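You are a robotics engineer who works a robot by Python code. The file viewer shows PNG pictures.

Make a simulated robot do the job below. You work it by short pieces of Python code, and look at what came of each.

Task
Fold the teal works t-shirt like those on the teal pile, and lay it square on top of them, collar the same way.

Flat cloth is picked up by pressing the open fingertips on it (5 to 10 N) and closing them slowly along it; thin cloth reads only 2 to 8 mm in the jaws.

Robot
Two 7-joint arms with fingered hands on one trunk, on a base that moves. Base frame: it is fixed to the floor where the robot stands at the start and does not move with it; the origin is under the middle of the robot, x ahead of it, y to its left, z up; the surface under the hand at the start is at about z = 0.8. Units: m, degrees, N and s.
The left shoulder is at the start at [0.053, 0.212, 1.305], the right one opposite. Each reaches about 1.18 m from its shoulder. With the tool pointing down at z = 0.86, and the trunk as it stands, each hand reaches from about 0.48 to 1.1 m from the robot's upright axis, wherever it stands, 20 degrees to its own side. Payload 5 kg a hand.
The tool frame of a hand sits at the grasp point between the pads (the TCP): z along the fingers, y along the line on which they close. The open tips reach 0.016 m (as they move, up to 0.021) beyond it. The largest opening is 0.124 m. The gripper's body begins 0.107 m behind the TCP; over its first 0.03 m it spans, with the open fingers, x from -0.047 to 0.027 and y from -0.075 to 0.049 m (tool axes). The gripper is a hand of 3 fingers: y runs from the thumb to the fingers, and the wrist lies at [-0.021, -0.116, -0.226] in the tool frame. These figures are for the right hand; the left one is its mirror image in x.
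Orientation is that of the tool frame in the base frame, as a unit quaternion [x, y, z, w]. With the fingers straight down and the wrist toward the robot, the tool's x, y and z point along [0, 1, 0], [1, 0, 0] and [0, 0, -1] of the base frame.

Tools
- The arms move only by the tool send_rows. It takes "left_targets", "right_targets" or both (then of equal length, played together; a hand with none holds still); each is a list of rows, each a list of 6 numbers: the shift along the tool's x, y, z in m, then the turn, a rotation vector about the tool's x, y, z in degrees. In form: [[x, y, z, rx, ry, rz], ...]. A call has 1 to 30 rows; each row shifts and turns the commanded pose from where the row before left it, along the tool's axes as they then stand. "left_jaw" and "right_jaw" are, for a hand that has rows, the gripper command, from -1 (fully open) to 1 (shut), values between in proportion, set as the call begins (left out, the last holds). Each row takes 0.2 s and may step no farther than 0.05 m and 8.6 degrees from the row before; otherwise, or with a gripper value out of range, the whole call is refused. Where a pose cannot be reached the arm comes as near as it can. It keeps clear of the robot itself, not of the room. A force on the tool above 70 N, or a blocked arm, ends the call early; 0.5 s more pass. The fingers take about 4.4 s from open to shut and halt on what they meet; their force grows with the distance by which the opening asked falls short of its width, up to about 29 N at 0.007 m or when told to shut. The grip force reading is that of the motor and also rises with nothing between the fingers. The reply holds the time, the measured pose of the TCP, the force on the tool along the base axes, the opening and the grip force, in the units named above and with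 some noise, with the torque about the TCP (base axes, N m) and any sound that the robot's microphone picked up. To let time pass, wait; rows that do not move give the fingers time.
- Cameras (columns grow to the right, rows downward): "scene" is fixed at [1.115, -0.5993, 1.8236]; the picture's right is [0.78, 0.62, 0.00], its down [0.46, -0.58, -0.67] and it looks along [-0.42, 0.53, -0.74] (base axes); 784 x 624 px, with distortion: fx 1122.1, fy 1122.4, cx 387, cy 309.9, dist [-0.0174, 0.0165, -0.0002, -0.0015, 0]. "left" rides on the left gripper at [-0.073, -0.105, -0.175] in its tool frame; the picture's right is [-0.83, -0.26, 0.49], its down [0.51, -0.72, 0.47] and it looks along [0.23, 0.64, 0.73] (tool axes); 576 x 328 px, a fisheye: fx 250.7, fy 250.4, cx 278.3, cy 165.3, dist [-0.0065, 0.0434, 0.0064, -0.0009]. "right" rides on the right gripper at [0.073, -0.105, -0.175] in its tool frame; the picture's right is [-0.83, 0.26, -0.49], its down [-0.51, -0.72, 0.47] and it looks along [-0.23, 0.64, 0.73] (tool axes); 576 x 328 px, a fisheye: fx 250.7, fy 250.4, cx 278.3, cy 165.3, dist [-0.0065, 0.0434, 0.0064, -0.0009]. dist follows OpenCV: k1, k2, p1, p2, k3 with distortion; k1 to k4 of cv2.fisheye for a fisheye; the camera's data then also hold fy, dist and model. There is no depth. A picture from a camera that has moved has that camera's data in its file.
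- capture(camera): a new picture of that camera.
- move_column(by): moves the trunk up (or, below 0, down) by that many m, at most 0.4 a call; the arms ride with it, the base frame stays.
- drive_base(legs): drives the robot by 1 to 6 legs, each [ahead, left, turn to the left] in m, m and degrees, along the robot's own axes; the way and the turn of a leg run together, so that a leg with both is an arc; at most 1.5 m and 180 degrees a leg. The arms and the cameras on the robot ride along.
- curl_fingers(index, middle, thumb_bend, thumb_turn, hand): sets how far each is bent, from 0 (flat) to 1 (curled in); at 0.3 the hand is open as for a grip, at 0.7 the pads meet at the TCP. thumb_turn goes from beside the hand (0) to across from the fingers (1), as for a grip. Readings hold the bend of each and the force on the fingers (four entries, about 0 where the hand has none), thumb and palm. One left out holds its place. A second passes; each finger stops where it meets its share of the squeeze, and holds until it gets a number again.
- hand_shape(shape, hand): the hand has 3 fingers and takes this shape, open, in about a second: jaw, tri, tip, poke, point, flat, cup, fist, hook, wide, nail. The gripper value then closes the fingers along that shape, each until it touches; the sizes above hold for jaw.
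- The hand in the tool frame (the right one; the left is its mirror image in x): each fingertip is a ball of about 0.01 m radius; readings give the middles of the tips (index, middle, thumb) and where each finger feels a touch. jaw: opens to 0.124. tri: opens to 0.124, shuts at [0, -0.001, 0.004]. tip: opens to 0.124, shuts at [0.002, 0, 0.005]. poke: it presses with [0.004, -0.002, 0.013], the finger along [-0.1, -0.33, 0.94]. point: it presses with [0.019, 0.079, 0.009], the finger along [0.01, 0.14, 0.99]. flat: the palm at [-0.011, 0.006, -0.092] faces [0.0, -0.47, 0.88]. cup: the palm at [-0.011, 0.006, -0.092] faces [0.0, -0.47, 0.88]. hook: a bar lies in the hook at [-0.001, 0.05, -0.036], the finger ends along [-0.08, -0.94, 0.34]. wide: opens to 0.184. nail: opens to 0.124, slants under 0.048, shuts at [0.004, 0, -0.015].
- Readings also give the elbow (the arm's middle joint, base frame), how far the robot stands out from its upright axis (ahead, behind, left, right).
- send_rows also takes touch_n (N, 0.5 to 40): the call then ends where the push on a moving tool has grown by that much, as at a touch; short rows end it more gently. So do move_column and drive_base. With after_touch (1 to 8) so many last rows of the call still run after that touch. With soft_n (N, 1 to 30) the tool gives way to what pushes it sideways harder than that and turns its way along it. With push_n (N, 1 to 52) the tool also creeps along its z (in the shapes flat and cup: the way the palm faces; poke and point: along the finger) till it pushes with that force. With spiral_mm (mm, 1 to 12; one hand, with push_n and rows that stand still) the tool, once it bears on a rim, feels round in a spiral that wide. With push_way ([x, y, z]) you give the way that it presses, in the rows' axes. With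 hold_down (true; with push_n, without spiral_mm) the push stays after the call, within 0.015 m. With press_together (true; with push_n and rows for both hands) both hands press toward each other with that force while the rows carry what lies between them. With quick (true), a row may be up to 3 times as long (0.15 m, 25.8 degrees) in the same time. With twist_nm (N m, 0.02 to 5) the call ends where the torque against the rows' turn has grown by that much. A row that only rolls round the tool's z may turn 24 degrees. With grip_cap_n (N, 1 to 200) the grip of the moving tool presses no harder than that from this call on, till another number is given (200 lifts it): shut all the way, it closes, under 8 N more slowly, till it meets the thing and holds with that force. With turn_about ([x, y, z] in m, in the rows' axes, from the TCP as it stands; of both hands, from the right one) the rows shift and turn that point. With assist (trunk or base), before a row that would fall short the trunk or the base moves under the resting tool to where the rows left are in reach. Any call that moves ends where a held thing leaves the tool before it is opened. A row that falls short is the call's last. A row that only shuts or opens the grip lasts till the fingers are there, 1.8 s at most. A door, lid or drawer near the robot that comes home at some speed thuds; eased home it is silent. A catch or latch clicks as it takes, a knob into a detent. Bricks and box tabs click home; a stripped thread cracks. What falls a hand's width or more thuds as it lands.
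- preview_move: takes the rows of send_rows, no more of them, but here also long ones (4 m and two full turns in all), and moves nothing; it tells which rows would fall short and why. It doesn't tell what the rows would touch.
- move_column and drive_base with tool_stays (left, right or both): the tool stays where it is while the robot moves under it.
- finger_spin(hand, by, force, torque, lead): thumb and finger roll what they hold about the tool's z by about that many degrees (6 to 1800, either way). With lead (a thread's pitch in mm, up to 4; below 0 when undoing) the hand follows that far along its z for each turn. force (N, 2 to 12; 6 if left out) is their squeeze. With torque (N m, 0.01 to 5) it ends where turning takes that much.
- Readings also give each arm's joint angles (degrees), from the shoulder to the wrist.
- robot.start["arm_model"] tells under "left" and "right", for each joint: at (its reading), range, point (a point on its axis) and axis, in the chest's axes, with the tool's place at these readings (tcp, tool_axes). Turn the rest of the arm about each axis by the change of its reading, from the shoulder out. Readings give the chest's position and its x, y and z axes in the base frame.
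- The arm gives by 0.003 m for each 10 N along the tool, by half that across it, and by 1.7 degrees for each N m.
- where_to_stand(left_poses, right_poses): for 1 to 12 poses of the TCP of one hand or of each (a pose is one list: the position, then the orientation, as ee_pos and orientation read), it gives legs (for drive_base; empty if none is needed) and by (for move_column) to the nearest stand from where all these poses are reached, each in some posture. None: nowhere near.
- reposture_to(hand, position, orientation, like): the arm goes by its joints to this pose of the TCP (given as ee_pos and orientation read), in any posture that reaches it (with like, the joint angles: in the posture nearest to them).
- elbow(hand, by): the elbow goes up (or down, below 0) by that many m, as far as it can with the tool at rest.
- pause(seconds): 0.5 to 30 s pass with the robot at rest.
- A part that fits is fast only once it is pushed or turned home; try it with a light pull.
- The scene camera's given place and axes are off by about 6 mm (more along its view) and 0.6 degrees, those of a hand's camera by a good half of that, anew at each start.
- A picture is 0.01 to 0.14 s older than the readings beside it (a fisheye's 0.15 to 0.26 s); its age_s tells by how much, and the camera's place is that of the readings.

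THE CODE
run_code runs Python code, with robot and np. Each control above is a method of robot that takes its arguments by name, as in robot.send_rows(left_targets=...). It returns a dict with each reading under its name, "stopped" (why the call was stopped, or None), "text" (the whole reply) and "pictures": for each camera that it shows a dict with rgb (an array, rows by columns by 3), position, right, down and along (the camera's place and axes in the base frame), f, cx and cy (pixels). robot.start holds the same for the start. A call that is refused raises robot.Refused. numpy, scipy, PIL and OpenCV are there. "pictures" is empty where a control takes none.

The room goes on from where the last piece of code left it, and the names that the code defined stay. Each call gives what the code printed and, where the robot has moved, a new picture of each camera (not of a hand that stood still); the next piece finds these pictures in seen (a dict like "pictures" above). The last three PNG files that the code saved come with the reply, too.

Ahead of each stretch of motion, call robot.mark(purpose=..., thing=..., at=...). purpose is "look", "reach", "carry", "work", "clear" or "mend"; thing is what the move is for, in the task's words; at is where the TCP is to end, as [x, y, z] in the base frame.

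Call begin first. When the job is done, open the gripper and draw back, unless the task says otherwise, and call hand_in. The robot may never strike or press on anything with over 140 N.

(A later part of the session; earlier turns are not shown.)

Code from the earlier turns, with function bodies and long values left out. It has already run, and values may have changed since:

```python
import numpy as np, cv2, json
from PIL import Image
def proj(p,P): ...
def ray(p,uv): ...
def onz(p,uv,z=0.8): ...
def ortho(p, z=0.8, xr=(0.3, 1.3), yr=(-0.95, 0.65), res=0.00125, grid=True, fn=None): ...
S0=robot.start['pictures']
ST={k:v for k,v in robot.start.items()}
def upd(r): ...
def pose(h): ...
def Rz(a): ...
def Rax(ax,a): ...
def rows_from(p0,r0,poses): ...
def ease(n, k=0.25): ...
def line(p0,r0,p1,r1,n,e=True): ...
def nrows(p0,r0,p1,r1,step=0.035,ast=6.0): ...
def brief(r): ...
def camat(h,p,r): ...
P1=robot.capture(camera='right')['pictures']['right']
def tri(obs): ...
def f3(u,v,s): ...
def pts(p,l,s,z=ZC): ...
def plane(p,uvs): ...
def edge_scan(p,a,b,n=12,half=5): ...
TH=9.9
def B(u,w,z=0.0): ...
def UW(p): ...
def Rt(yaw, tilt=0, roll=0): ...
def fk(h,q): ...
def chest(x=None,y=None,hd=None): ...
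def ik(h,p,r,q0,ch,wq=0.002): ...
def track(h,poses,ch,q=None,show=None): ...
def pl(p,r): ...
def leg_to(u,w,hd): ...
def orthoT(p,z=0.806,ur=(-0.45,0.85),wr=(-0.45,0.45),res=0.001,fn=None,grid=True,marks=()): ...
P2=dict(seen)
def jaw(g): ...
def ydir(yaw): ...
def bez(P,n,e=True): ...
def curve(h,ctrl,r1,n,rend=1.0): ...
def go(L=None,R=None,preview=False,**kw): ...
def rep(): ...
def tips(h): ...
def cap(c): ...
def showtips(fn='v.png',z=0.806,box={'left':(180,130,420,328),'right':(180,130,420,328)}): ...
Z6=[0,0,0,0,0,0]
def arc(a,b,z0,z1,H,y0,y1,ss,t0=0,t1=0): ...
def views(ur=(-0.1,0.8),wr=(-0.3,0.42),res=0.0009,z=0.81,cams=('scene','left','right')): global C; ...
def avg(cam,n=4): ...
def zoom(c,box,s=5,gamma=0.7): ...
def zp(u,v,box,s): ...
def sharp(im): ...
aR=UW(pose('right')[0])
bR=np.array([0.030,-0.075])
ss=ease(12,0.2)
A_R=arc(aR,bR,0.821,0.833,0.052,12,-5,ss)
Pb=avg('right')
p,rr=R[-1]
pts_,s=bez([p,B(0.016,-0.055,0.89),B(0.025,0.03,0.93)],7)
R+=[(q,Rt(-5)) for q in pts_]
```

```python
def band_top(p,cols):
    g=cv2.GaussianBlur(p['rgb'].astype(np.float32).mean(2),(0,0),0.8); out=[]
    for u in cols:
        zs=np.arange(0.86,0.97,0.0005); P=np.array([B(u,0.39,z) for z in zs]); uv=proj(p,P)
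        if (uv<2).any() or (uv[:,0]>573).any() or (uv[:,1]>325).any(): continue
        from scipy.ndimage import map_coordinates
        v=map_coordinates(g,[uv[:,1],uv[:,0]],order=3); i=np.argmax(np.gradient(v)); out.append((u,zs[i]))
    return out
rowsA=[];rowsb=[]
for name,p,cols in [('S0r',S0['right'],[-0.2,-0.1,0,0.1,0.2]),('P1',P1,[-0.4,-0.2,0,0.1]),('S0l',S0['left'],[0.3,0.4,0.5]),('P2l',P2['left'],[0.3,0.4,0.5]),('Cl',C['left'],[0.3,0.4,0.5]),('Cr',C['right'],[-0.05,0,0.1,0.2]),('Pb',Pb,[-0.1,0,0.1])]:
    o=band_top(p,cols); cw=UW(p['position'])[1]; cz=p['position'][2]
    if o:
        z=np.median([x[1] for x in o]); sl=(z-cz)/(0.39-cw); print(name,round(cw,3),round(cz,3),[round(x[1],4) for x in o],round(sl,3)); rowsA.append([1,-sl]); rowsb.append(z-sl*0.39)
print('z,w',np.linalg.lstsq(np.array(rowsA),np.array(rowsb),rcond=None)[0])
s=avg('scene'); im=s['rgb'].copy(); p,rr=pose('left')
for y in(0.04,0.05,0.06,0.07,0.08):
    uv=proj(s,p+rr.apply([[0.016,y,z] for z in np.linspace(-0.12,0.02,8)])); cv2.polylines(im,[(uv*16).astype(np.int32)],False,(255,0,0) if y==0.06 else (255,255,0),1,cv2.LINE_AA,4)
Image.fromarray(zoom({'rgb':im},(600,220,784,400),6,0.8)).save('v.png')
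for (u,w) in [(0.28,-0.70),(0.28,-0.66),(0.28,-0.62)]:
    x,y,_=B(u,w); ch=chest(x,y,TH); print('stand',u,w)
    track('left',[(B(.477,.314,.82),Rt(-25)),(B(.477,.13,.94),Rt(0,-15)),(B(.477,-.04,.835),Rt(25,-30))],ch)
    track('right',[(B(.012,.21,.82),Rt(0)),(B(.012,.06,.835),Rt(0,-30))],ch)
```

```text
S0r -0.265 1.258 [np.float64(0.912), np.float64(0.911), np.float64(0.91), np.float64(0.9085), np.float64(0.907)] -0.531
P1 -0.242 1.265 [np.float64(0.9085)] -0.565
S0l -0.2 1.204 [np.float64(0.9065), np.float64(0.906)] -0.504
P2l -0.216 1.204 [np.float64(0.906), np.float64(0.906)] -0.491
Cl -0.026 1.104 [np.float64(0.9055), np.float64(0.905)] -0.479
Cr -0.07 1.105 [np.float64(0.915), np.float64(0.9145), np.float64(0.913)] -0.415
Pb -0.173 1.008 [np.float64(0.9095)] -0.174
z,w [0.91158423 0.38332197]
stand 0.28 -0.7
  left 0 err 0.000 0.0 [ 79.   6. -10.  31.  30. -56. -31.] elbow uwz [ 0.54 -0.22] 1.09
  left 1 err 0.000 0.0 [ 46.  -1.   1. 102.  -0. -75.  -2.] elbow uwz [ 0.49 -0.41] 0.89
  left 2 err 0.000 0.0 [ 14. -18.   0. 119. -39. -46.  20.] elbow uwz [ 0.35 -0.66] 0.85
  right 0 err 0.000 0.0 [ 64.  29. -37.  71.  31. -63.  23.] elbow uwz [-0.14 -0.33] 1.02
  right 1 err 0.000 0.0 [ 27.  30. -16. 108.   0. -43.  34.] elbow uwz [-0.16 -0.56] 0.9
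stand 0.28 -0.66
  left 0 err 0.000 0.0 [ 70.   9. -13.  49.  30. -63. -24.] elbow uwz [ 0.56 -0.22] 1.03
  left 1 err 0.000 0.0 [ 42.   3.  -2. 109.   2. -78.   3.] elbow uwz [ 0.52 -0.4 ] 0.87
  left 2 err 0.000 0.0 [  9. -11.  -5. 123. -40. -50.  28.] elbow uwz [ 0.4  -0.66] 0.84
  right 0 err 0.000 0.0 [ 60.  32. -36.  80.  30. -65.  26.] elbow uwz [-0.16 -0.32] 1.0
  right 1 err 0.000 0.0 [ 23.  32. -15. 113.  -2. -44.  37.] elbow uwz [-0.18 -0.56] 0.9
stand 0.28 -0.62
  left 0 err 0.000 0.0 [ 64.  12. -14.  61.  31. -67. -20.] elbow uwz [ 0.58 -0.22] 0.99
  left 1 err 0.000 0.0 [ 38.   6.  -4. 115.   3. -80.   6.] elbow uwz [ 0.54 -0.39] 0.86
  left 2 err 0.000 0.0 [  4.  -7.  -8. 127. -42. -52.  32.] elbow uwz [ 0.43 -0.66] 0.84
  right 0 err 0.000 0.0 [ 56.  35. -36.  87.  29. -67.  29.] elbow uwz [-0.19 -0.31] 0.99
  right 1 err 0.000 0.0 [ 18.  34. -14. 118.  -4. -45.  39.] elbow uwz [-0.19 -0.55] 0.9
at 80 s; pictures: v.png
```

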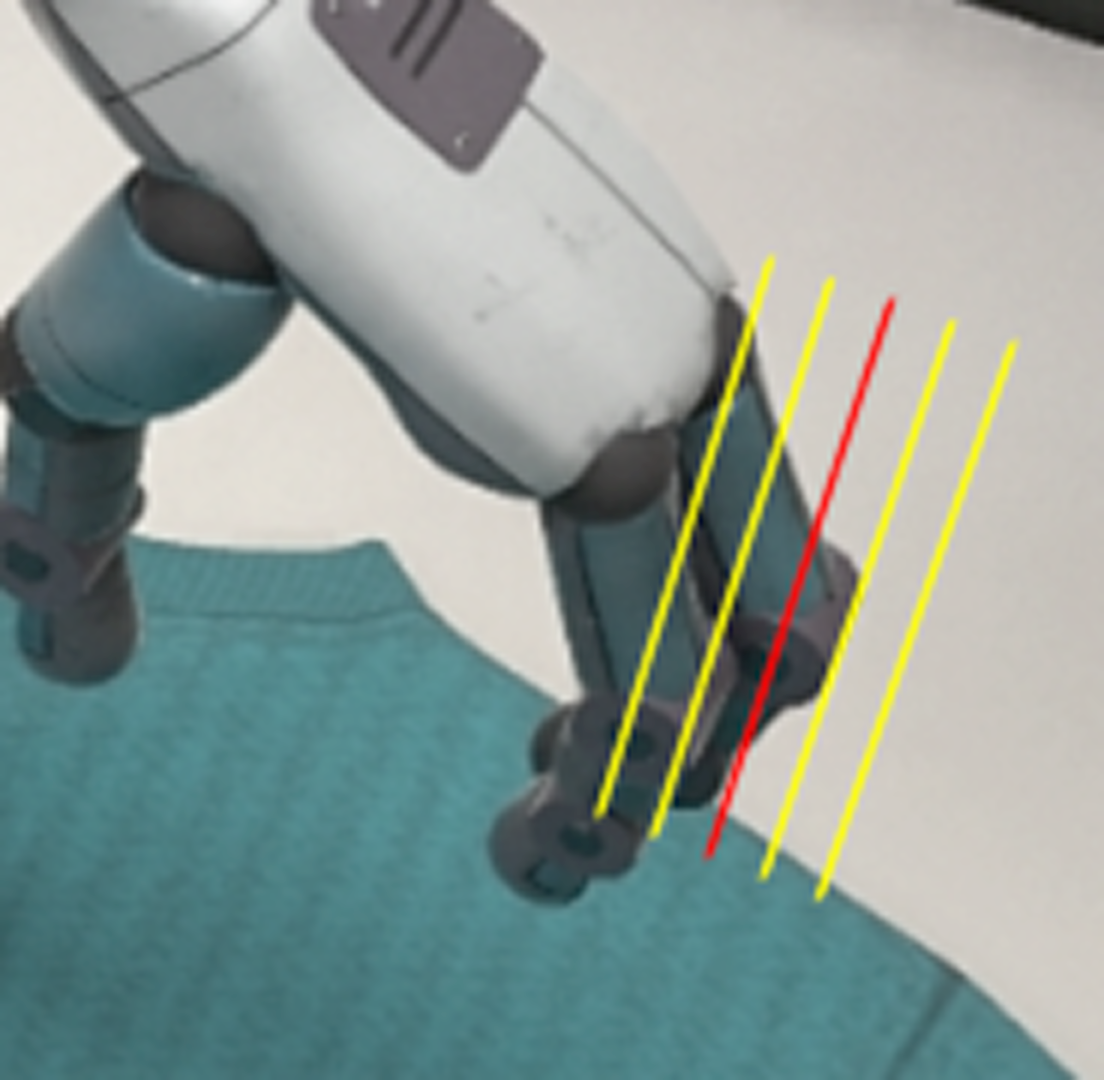

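```python
lg=leg_to(0.28,-0.67,TH); lg[2]=0.0; print(lg)
robot.mark(purpose='reach',thing='teal t-shirt, far sleeve and hem corner',at=B(0.47,0.298,0.82).tolist())
r=upd(robot.drive_base(legs=[lg])); rep(); print(UW(r['robot x, y, heading'][:2]),r['robot x, y, heading'])
views(ur=(-0.15,0.75),wr=(-0.1,0.42),z=0.806,cams=('left','right'))
```

```text
[0.11409109062223584, 0.0005264184154721874, 0.0]
t 81.8 stopped None
  left uwz [0.519  0.1929] 0.9313 yaw -0.1 F [-0.2, -0.1, 0.1] gap 0.067 gf 0.0 [0.0, 0.0, 0.0, 0.0, 0.0, 0.0] 
     tips [[-0.0086, 0.0446, 0.0048], [0.0166, 0.044, 0.0058], [-0.0004, -0.0451, 0.0033]] q [57.4, 15.8, -12.3, 88.0, 15.4, -84.4, 11.2] elbow [ 0.62 -0.31] 0.9569
  right uwz [0.0261 0.1427] 0.9311 yaw -5.1 F [-0.2, 0.3, 0.1] gap 0.0587 gf 0.0 [0.0, 0.1, 0.0, 0.0, 0.1, 0.1] 
     tips [[0.009, 0.0387, 0.0051], [-0.0148, 0.0395, 0.0041], [-0.0002, -0.0408, 0.0038]] q [60.2, 36.0, -33.6, 97.1, 29.1, -81.0, 36.3] elbow [-0.19 -0.34] 1.0189
[ 0.28087254 -0.66998639] [0.1597, -0.176, 9.8]
at 82 s; pictures: scene, right, left, o_left.png, o_right.png
```

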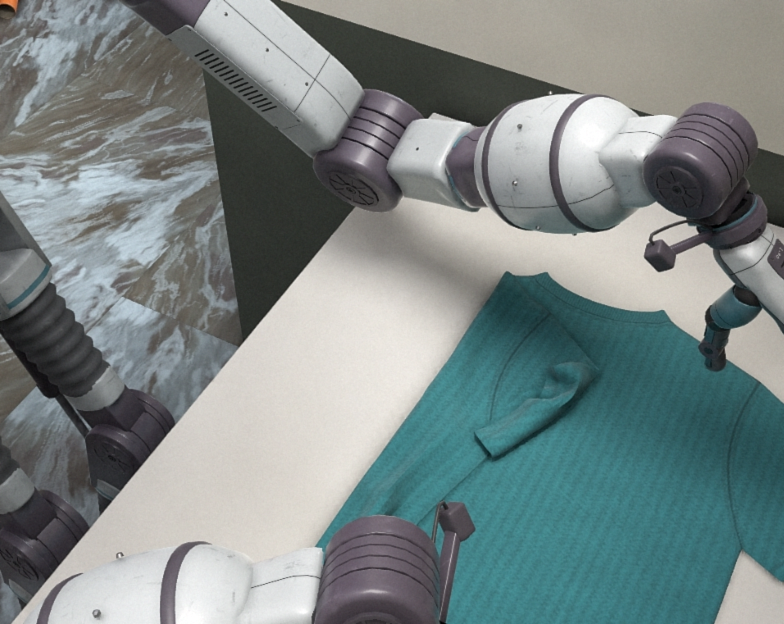

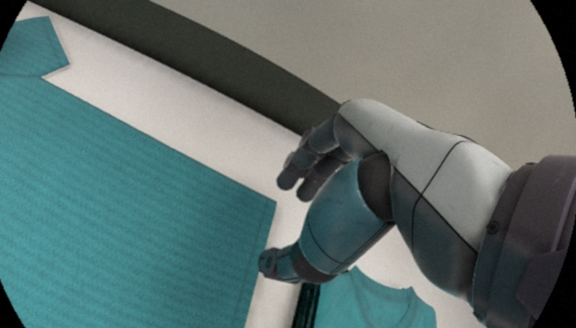

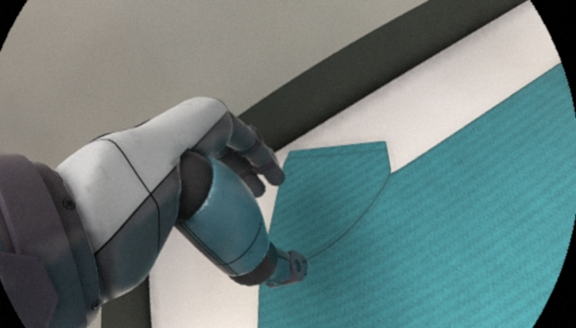

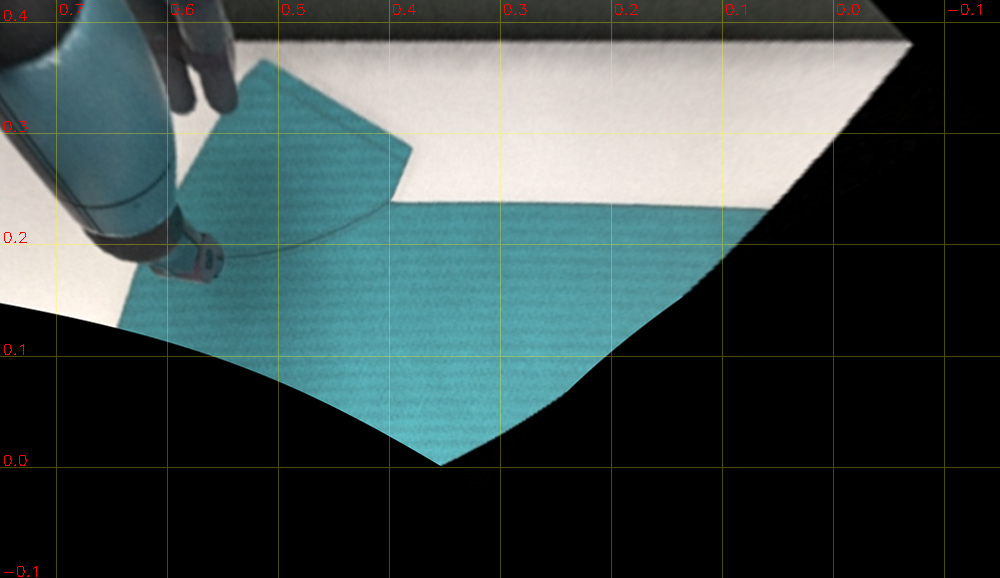

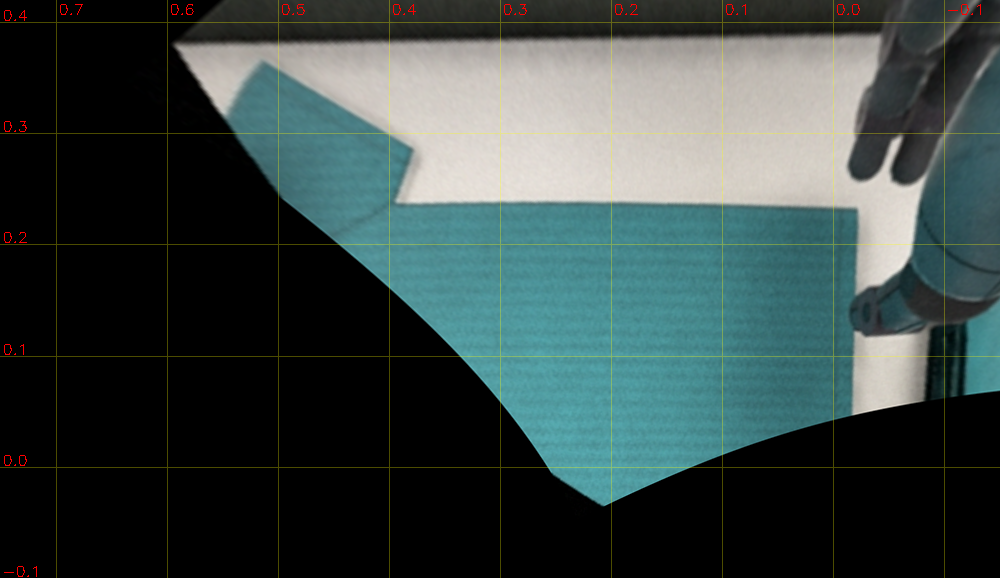

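```python
G=0.046
gl=np.array([0.470,0.298]); gr=np.array([0.012,0.201])
L=curve('left',[B(*gl,0.90),B(*gl,0.836)],Rt(-25),8); R=curve('right',[B(*gr,0.90),B(*gr,0.836)],Rt(0),8)
go(L,R,preview=True)
r=go(L,R,left_jaw=jaw(G),right_jaw=jaw(G))
showtips(box={'left':(180,110,420,328),'right':(180,110,420,328)})
```

```text
left_targets 8 max step 0.024 3.8
right_targets 8 max step 0.018 0.8
every row is in reach
left fingertips at the last pose, as now bent (base frame): [[1.122, 0.156, 0.831], [1.128, 0.18, 0.831], [1.038, 0.187, 0.833]]
right fingertips at the last pose, as now bent (base frame): [[1.101, -0.276, 0.83], [1.105, -0.299, 0.83], [1.024, -0.298, 0.831]]
t 84.5 stopped None
  left uwz [0.4686 0.2984] 0.8362 yaw -25.1 F [-0.4, -0.3, 0.0] gap 0.0459 gf 0.0 [0.0, 0.1, 0.1, 0.0, 0.0, 0.1] 
     tips [[-0.0078, 0.0332, 0.0047], [0.015, 0.0325, 0.0051], [0.0003, -0.0336, 0.0035]] q [69.8, 10.7, -16.5, 52.4, 32.0, -64.1, -20.7] elbow [ 0.57 -0.24] 1.0252
  right uwz [0.0122 0.2016] 0.8352 yaw 0.1 F [0.1, 0.0, 0.1] gap 0.0455 gf 0.0 [0.1, 0.0, 0.1, 0.0, 0.1, 0.0] 
     tips [[0.0087, 0.0313, 0.0054], [-0.0157, 0.033, 0.0048], [-0.0002, -0.0345, 0.0032]] q [60.7, 31.7, -35.4, 80.3, 30.2, -66.7, 25.5] elbow [-0.16 -0.33] 1.0061
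at 84 s; pictures: scene, right, left, v.png
```

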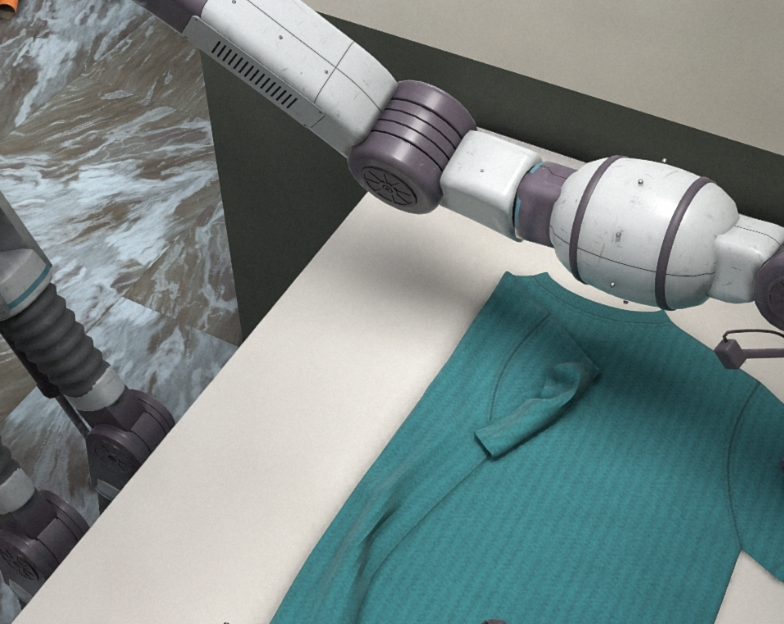

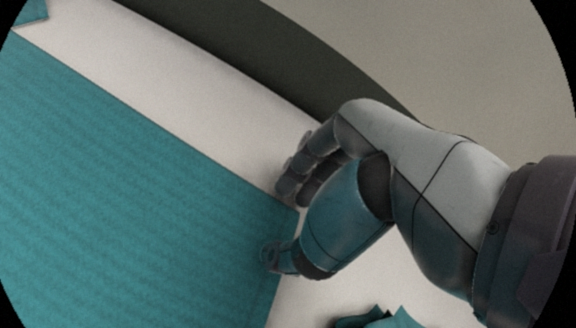

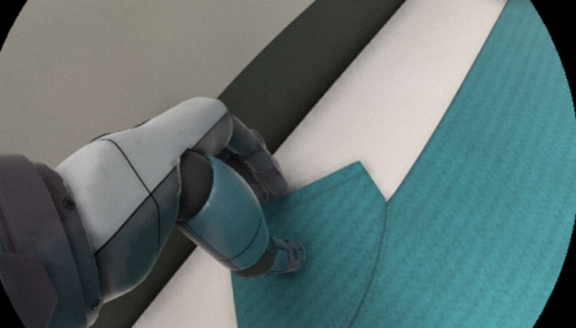

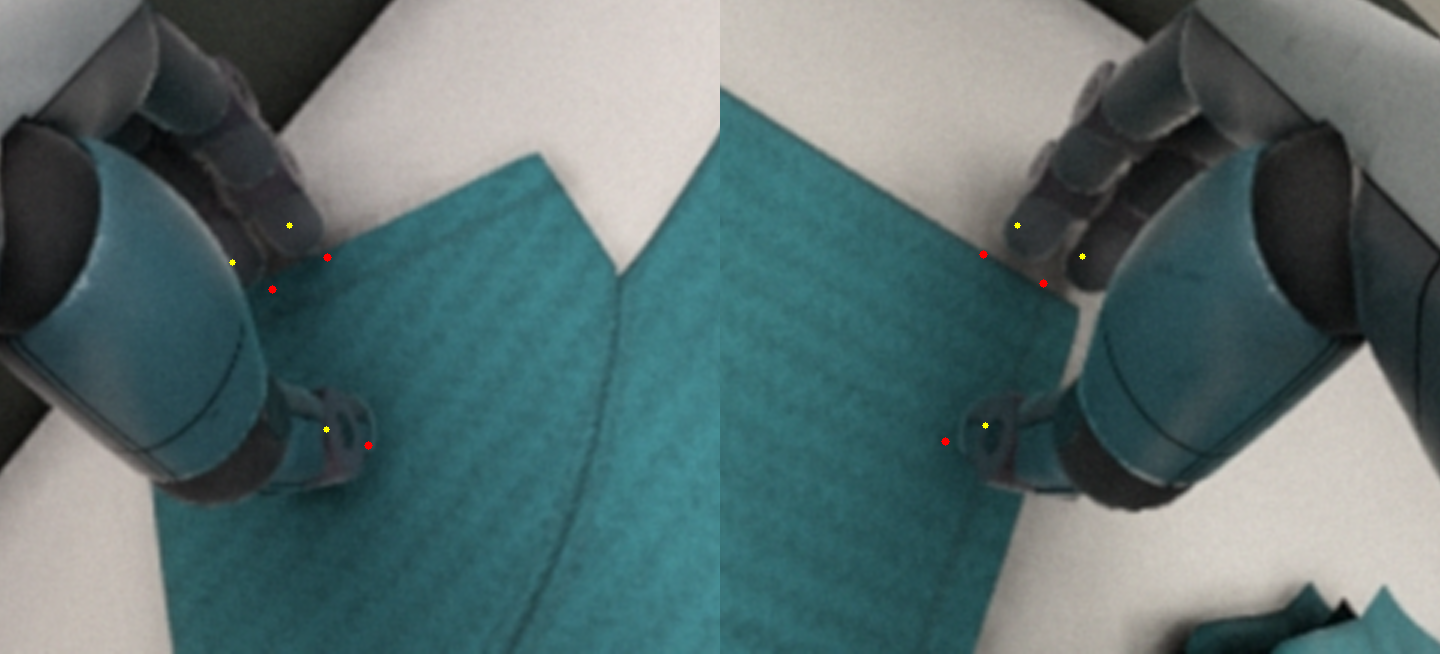

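```python
robot.mark(purpose='work',thing='teal t-shirt, pinch far sleeve and hem corner',at=B(0.48,0.277,0.82).tolist())
rows=[[0,0,0.005,0,0,0]]*2+[Z6]*4
r=upd(robot.send_rows(left_targets=rows,right_targets=rows,push_n=7)); rep()
if min(ST['right_force'][2],ST['left_force'][2])>4:
    rows=[[0,-d,0,0,0,0] for d in (0.005,0.004,0.003,0.003,0.003,0.003,0.002)]+[Z6]*4
    r=upd(robot.send_rows(left_targets=rows,right_targets=rows,left_jaw=1,right_jaw=1,push_n=7)); rep()
def both(boxL=(180,110,420,328),boxR=(170,110,410,328),s=3):
    global CL,CR
    CL=avg('left',3); CR=avg('right',3); Image.fromarray(np.hstack([zoom(CL,boxL,s),zoom(CR,boxR,s)])).save('v.png')
both()
```

```text
t 86.2 stopped None
  left uwz [0.4683 0.2986] 0.8194 yaw -25.1 F [0.4, 1.0, 8.1] gap 0.0449 gf 0.1 [0.0, 0.0, 0.0, 0.1, 0.0, 0.1] 
     tips [[-0.0089, 0.0319, 0.0051], [0.015, 0.0325, 0.0051], [0.0003, -0.0336, 0.0035]] q [69.4, 10.4, -16.4, 50.6, 32.3, -61.9, -21.8] elbow [ 0.57 -0.24] 1.022
  right uwz [0.0122 0.2012] 0.8214 yaw 0.1 F [1.4, 0.4, 8.0] gap 0.0446 gf 0.0 [0.1, 0.0, 0.0, 0.0, 0.1, 0.0] 
     tips [[0.0087, 0.0313, 0.0054], [-0.0157, 0.033, 0.0048], [0.0005, -0.0324, 0.0035]] q [60.1, 31.3, -35.6, 79.1, 29.7, -65.1, 25.3] elbow [-0.16 -0.33] 1.0009
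t 88.8 stopped None
  left uwz [0.4776 0.2768] 0.8191 yaw -25.1 F [-0.7, -1.3, 6.3] gap 0.0 gf 28.7 [0.0, 0.1, 0.0, 0.1, 0.0, 0.1] 
     tips [[-0.0089, 0.0021, 0.0053], [0.0153, 0.0016, 0.0028], [0.0025, -0.0135, 0.004]] q [66.2, 12.0, -16.1, 56.7, 32.3, -64.6, -20.3] elbow [ 0.58 -0.26] 1.0031
  right uwz [0.0124 0.1782] 0.8213 yaw 0.1 F [-0.3, 1.5, 6.7] gap 0.0 gf 29.1 [0.0, 0.0, 0.0, 0.0, 0.0, 0.0] 
     tips [[0.0105, 0.0065, 0.0048], [-0.0164, 0.0051, 0.005], [0.0004, -0.0116, 0.0037]] q [57.7, 32.9, -34.9, 83.6, 29.4, -66.4, 27.0] elbow [-0.17 -0.34] 0.9949
at 90 s; pictures: scene, right, left, v.png
```

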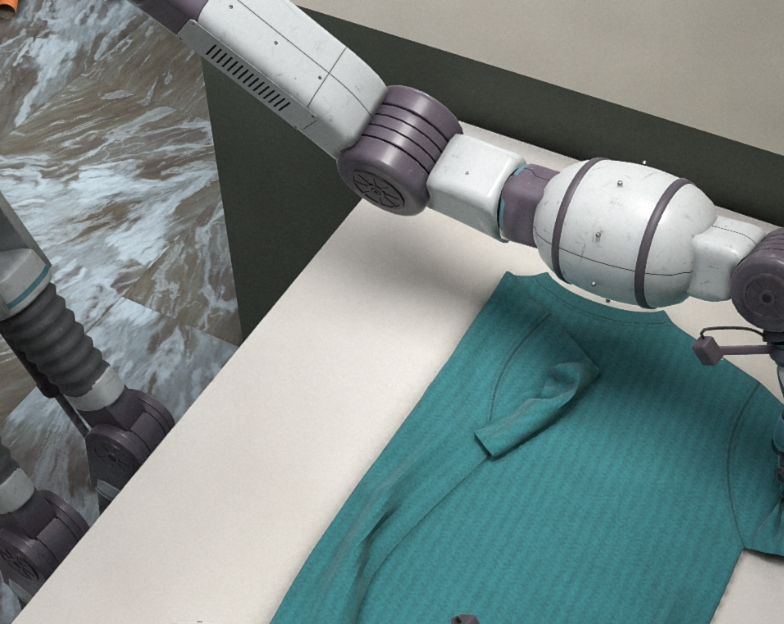

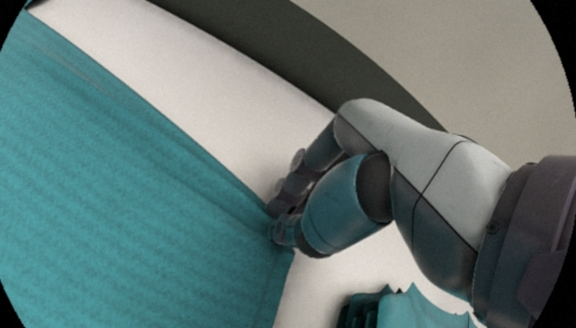

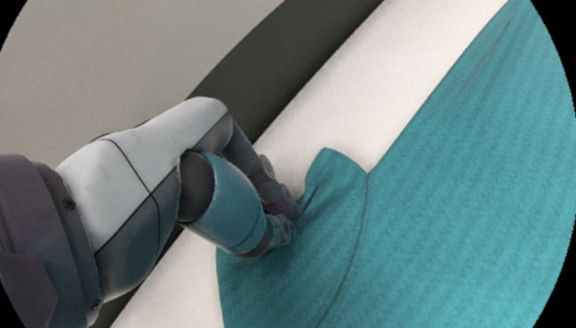

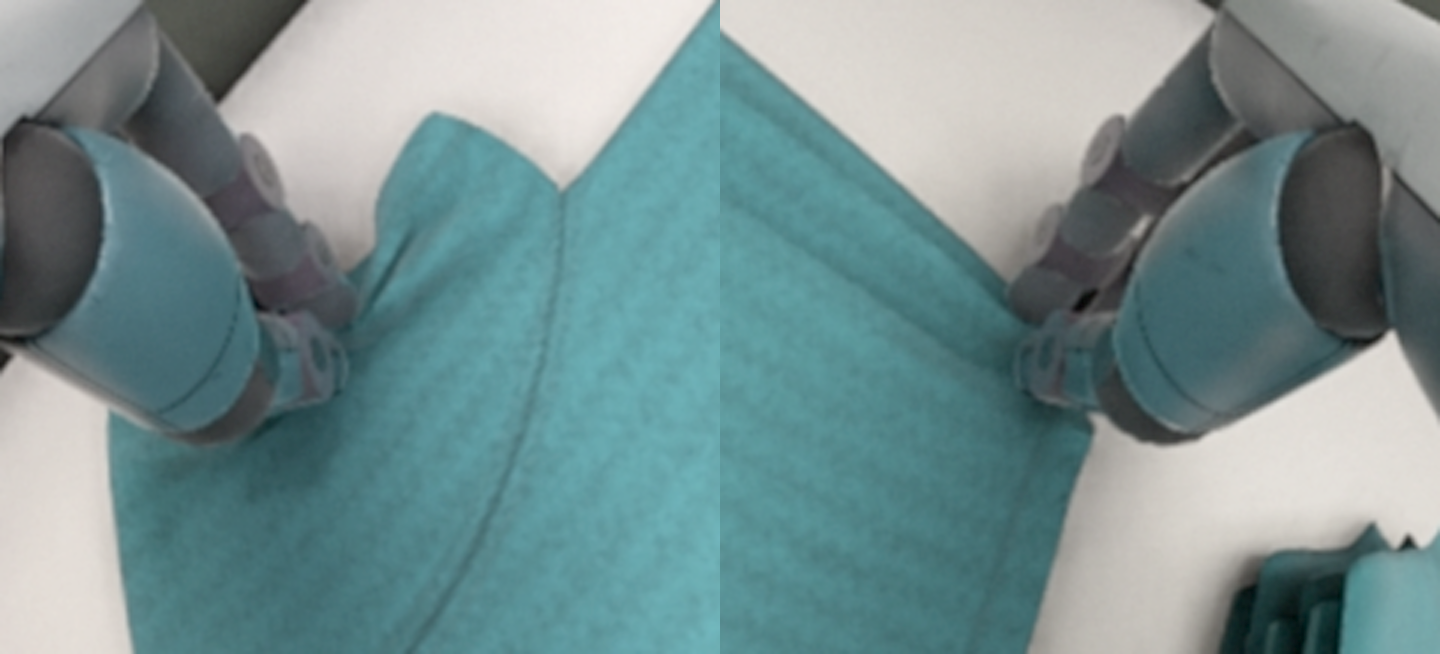

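```python
WF=0.130
aL=UW(pose('left')[0]); aR=UW(pose('right')[0])
bL=np.array([aL[0],2*WF-aL[1]]); bR=np.array([aR[0],2*WF-aR[1]-0.02])
robot.mark(purpose='work',thing='teal t-shirt, fold the far side in',at=B(*bL,0.835).tolist())
sL=np.array([0.02,0.05,0.09]); sR=np.array([0.04,0.10,0.18])
r=go(arc(aL,bL,0.820,0.836,0.112,-25,25,sL),arc(aR,bR,0.822,0.834,0.05,0,0,sR))
both()
```

```text
t 91.4 stopped None
  left uwz [0.4782 0.251 ] 0.8495 yaw -20.7 F [-0.2, -0.6, -0.3] gap 0.0 gf 29.2 [0.1, 0.1, 0.0, 0.0, 0.0, 0.0] 
     tips [[-0.0089, 0.0021, 0.0053], [0.0152, 0.0027, 0.0039], [0.0025, -0.0135, 0.004]] q [62.6, 13.5, -15.5, 67.8, 28.7, -70.2, -11.6] elbow [ 0.6  -0.28] 0.9821
  right uwz [0.0123 0.1568] 0.8465 yaw 0.1 F [0.3, 0.7, -0.2] gap 0.0 gf 28.1 [0.1, 0.1, 0.1, 0.1, 0.0, 0.0] 
     tips [[0.0082, 0.0076, 0.004], [-0.0171, 0.0065, 0.005], [-0.0019, -0.0108, 0.0037]] q [56.4, 35.1, -33.8, 89.6, 29.9, -70.1, 28.6] elbow [-0.19 -0.36] 0.9969
at 94 s; pictures: scene, right, left, v.png
```

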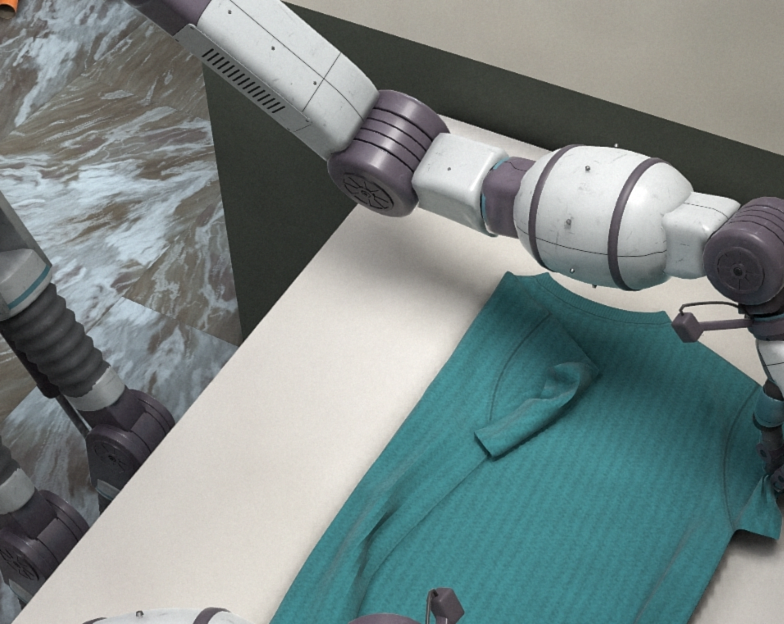

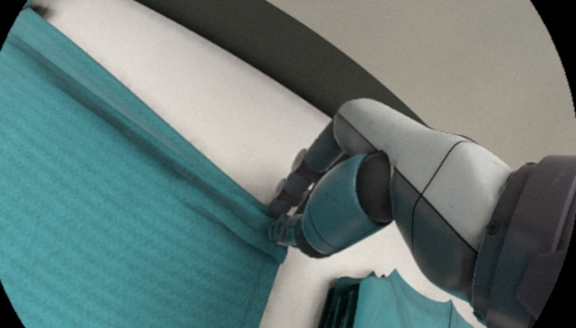

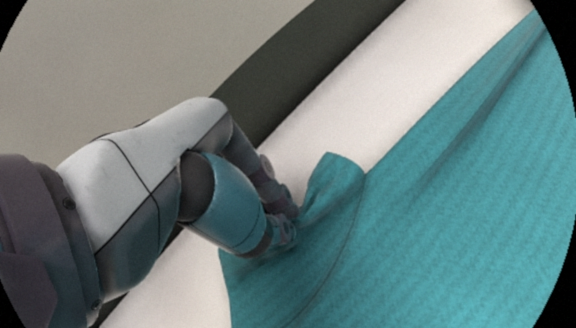

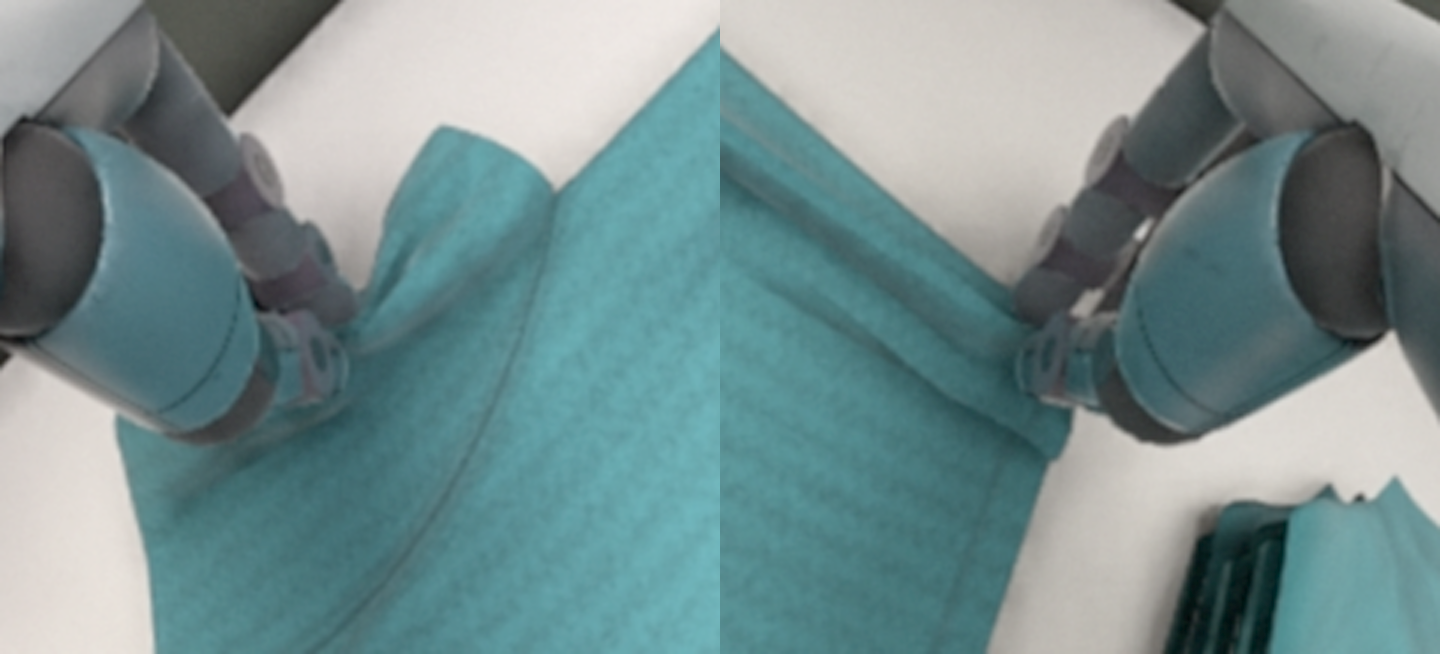

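```python
L=curve('left',[B(0.478,0.225,0.915),B(0.478,0.175,0.962),B(0.478,0.125,0.962)],Rt(0),8)
R=curve('right',[B(0.012,0.157,0.875),B(0.012,0.145,0.889),B(0.012,0.125,0.889)],Rt(0),8)
print([round(float(np.linalg.norm(a[0]-b[0])),3) for a,b in zip(L,R)])
r=go(L,R)
both((120,60,520,328),(60,60,410,328),2)
```

```text
[0.475, 0.473, 0.472, 0.471, 0.471, 0.471, 0.472, 0.472]
t 97.7 stopped None
  left uwz [0.4773 0.125 ] 0.9621 yaw 0.1 F [0.0, -0.8, 0.1] gap 0.0 gf 28.6 [0.0, 0.0, 0.0, 0.1, 0.0, 0.0] 
     tips [[-0.009, 0.0027, 0.0054], [0.0152, 0.0027, 0.0039], [0.0015, -0.013, 0.0041]] q [53.2, 15.1, -13.4, 101.6, 13.5, -93.7, 15.8] elbow [ 0.61 -0.34] 0.935
  right uwz [0.0113 0.1243] 0.8883 yaw 0.1 F [0.1, 0.4, 0.2] gap 0.0 gf 28.7 [0.0, 0.1, 0.0, 0.0, 0.0, 0.0] 
     tips [[0.0082, 0.0076, 0.004], [-0.0171, 0.0065, 0.005], [-0.0019, -0.0108, 0.0037]] q [55.2, 38.0, -32.0, 97.6, 31.3, -75.5, 30.7] elbow [-0.21 -0.37] 1.004
at 100 s; pictures: scene, right, left, v.png
```

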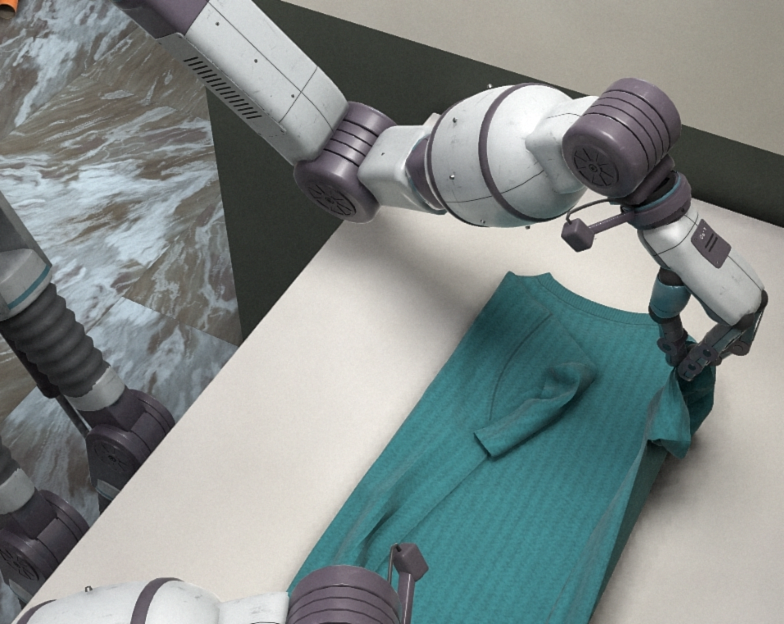

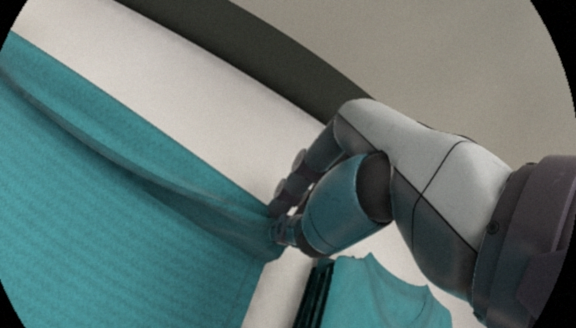

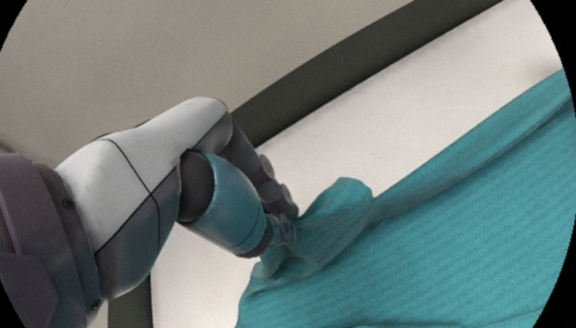

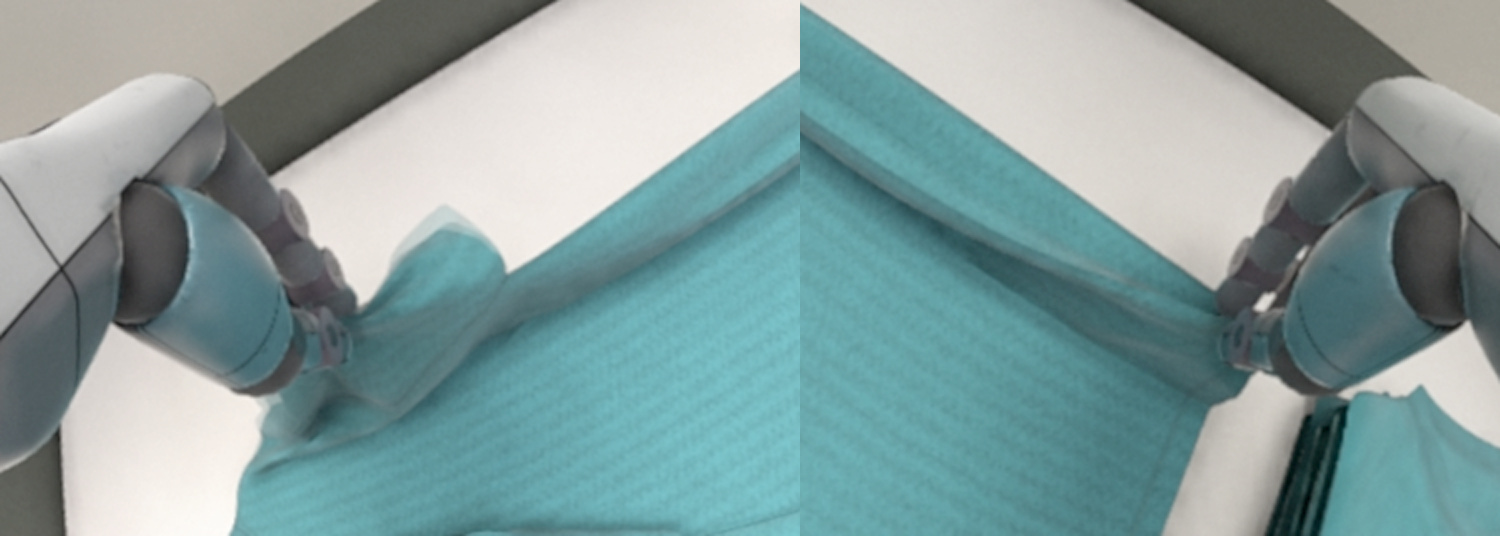

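```python
L=curve('left',[B(0.478,0.06,0.955),B(0.478,0.005,0.89),B(0.478,-0.008,0.848)],Rt(18,-12),9)
R=curve('right',[B(0.012,0.10,0.886),B(0.012,0.075,0.862),B(0.012,0.068,0.838)],Rt(0,-12),9)
print([round(float(np.linalg.norm(a[0]-b[0])),3) for a,b in zip(L,R)])
go(L,R,preview=True)
r=go(L,R)
views(ur=(-0.15,0.75),wr=(-0.25,0.3),z=0.81,res=0.0008)
```

```text
[0.472, 0.471, 0.471, 0.471, 0.471, 0.471, 0.472, 0.472, 0.472]
left_targets 9 max step 0.025 2.9
right_targets 9 max step 0.011 1.6
every row is in reach
left fingertips at the last pose, as now bent (base frame): [[0.785, 0.125, 0.843], [0.773, 0.146, 0.844], [0.767, 0.128, 0.841]]
right fingertips at the last pose, as now bent (base frame): [[0.94, -0.304, 0.834], [0.944, -0.329, 0.834], [0.925, -0.317, 0.831]]
t 101.9 stopped None
  left uwz [ 0.4773 -0.0082] 0.8478 yaw 18.0 F [-0.1, 0.0, 0.4] gap 0.0 gf 29.0 [0.0, 0.0, 0.1, 0.0, 0.0, 0.0] 
     tips [[-0.009, 0.0027, 0.0054], [0.0152, 0.0027, 0.0039], [0.0017, -0.0122, 0.0039]] q [26.8, 14.2, -16.0, 120.0, -12.9, -81.9, 35.8] elbow [ 0.6  -0.53] 0.846
  right uwz [0.012  0.0695] 0.8378 yaw -0.2 F [-0.1, 0.4, 0.0] gap 0.0 gf 28.9 [0.0, 0.0, 0.0, 0.0, 0.1, 0.0] 
     tips [[0.0082, 0.0076, 0.004], [-0.0159, 0.0056, 0.0052], [-0.0019, -0.0108, 0.0037]] q [39.9, 42.2, -29.6, 108.4, 17.2, -61.1, 39.9] elbow [-0.24 -0.47] 0.97
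at 102 s; pictures: scene, right, left, o_scene.png, o_left.png, o_right.png
```

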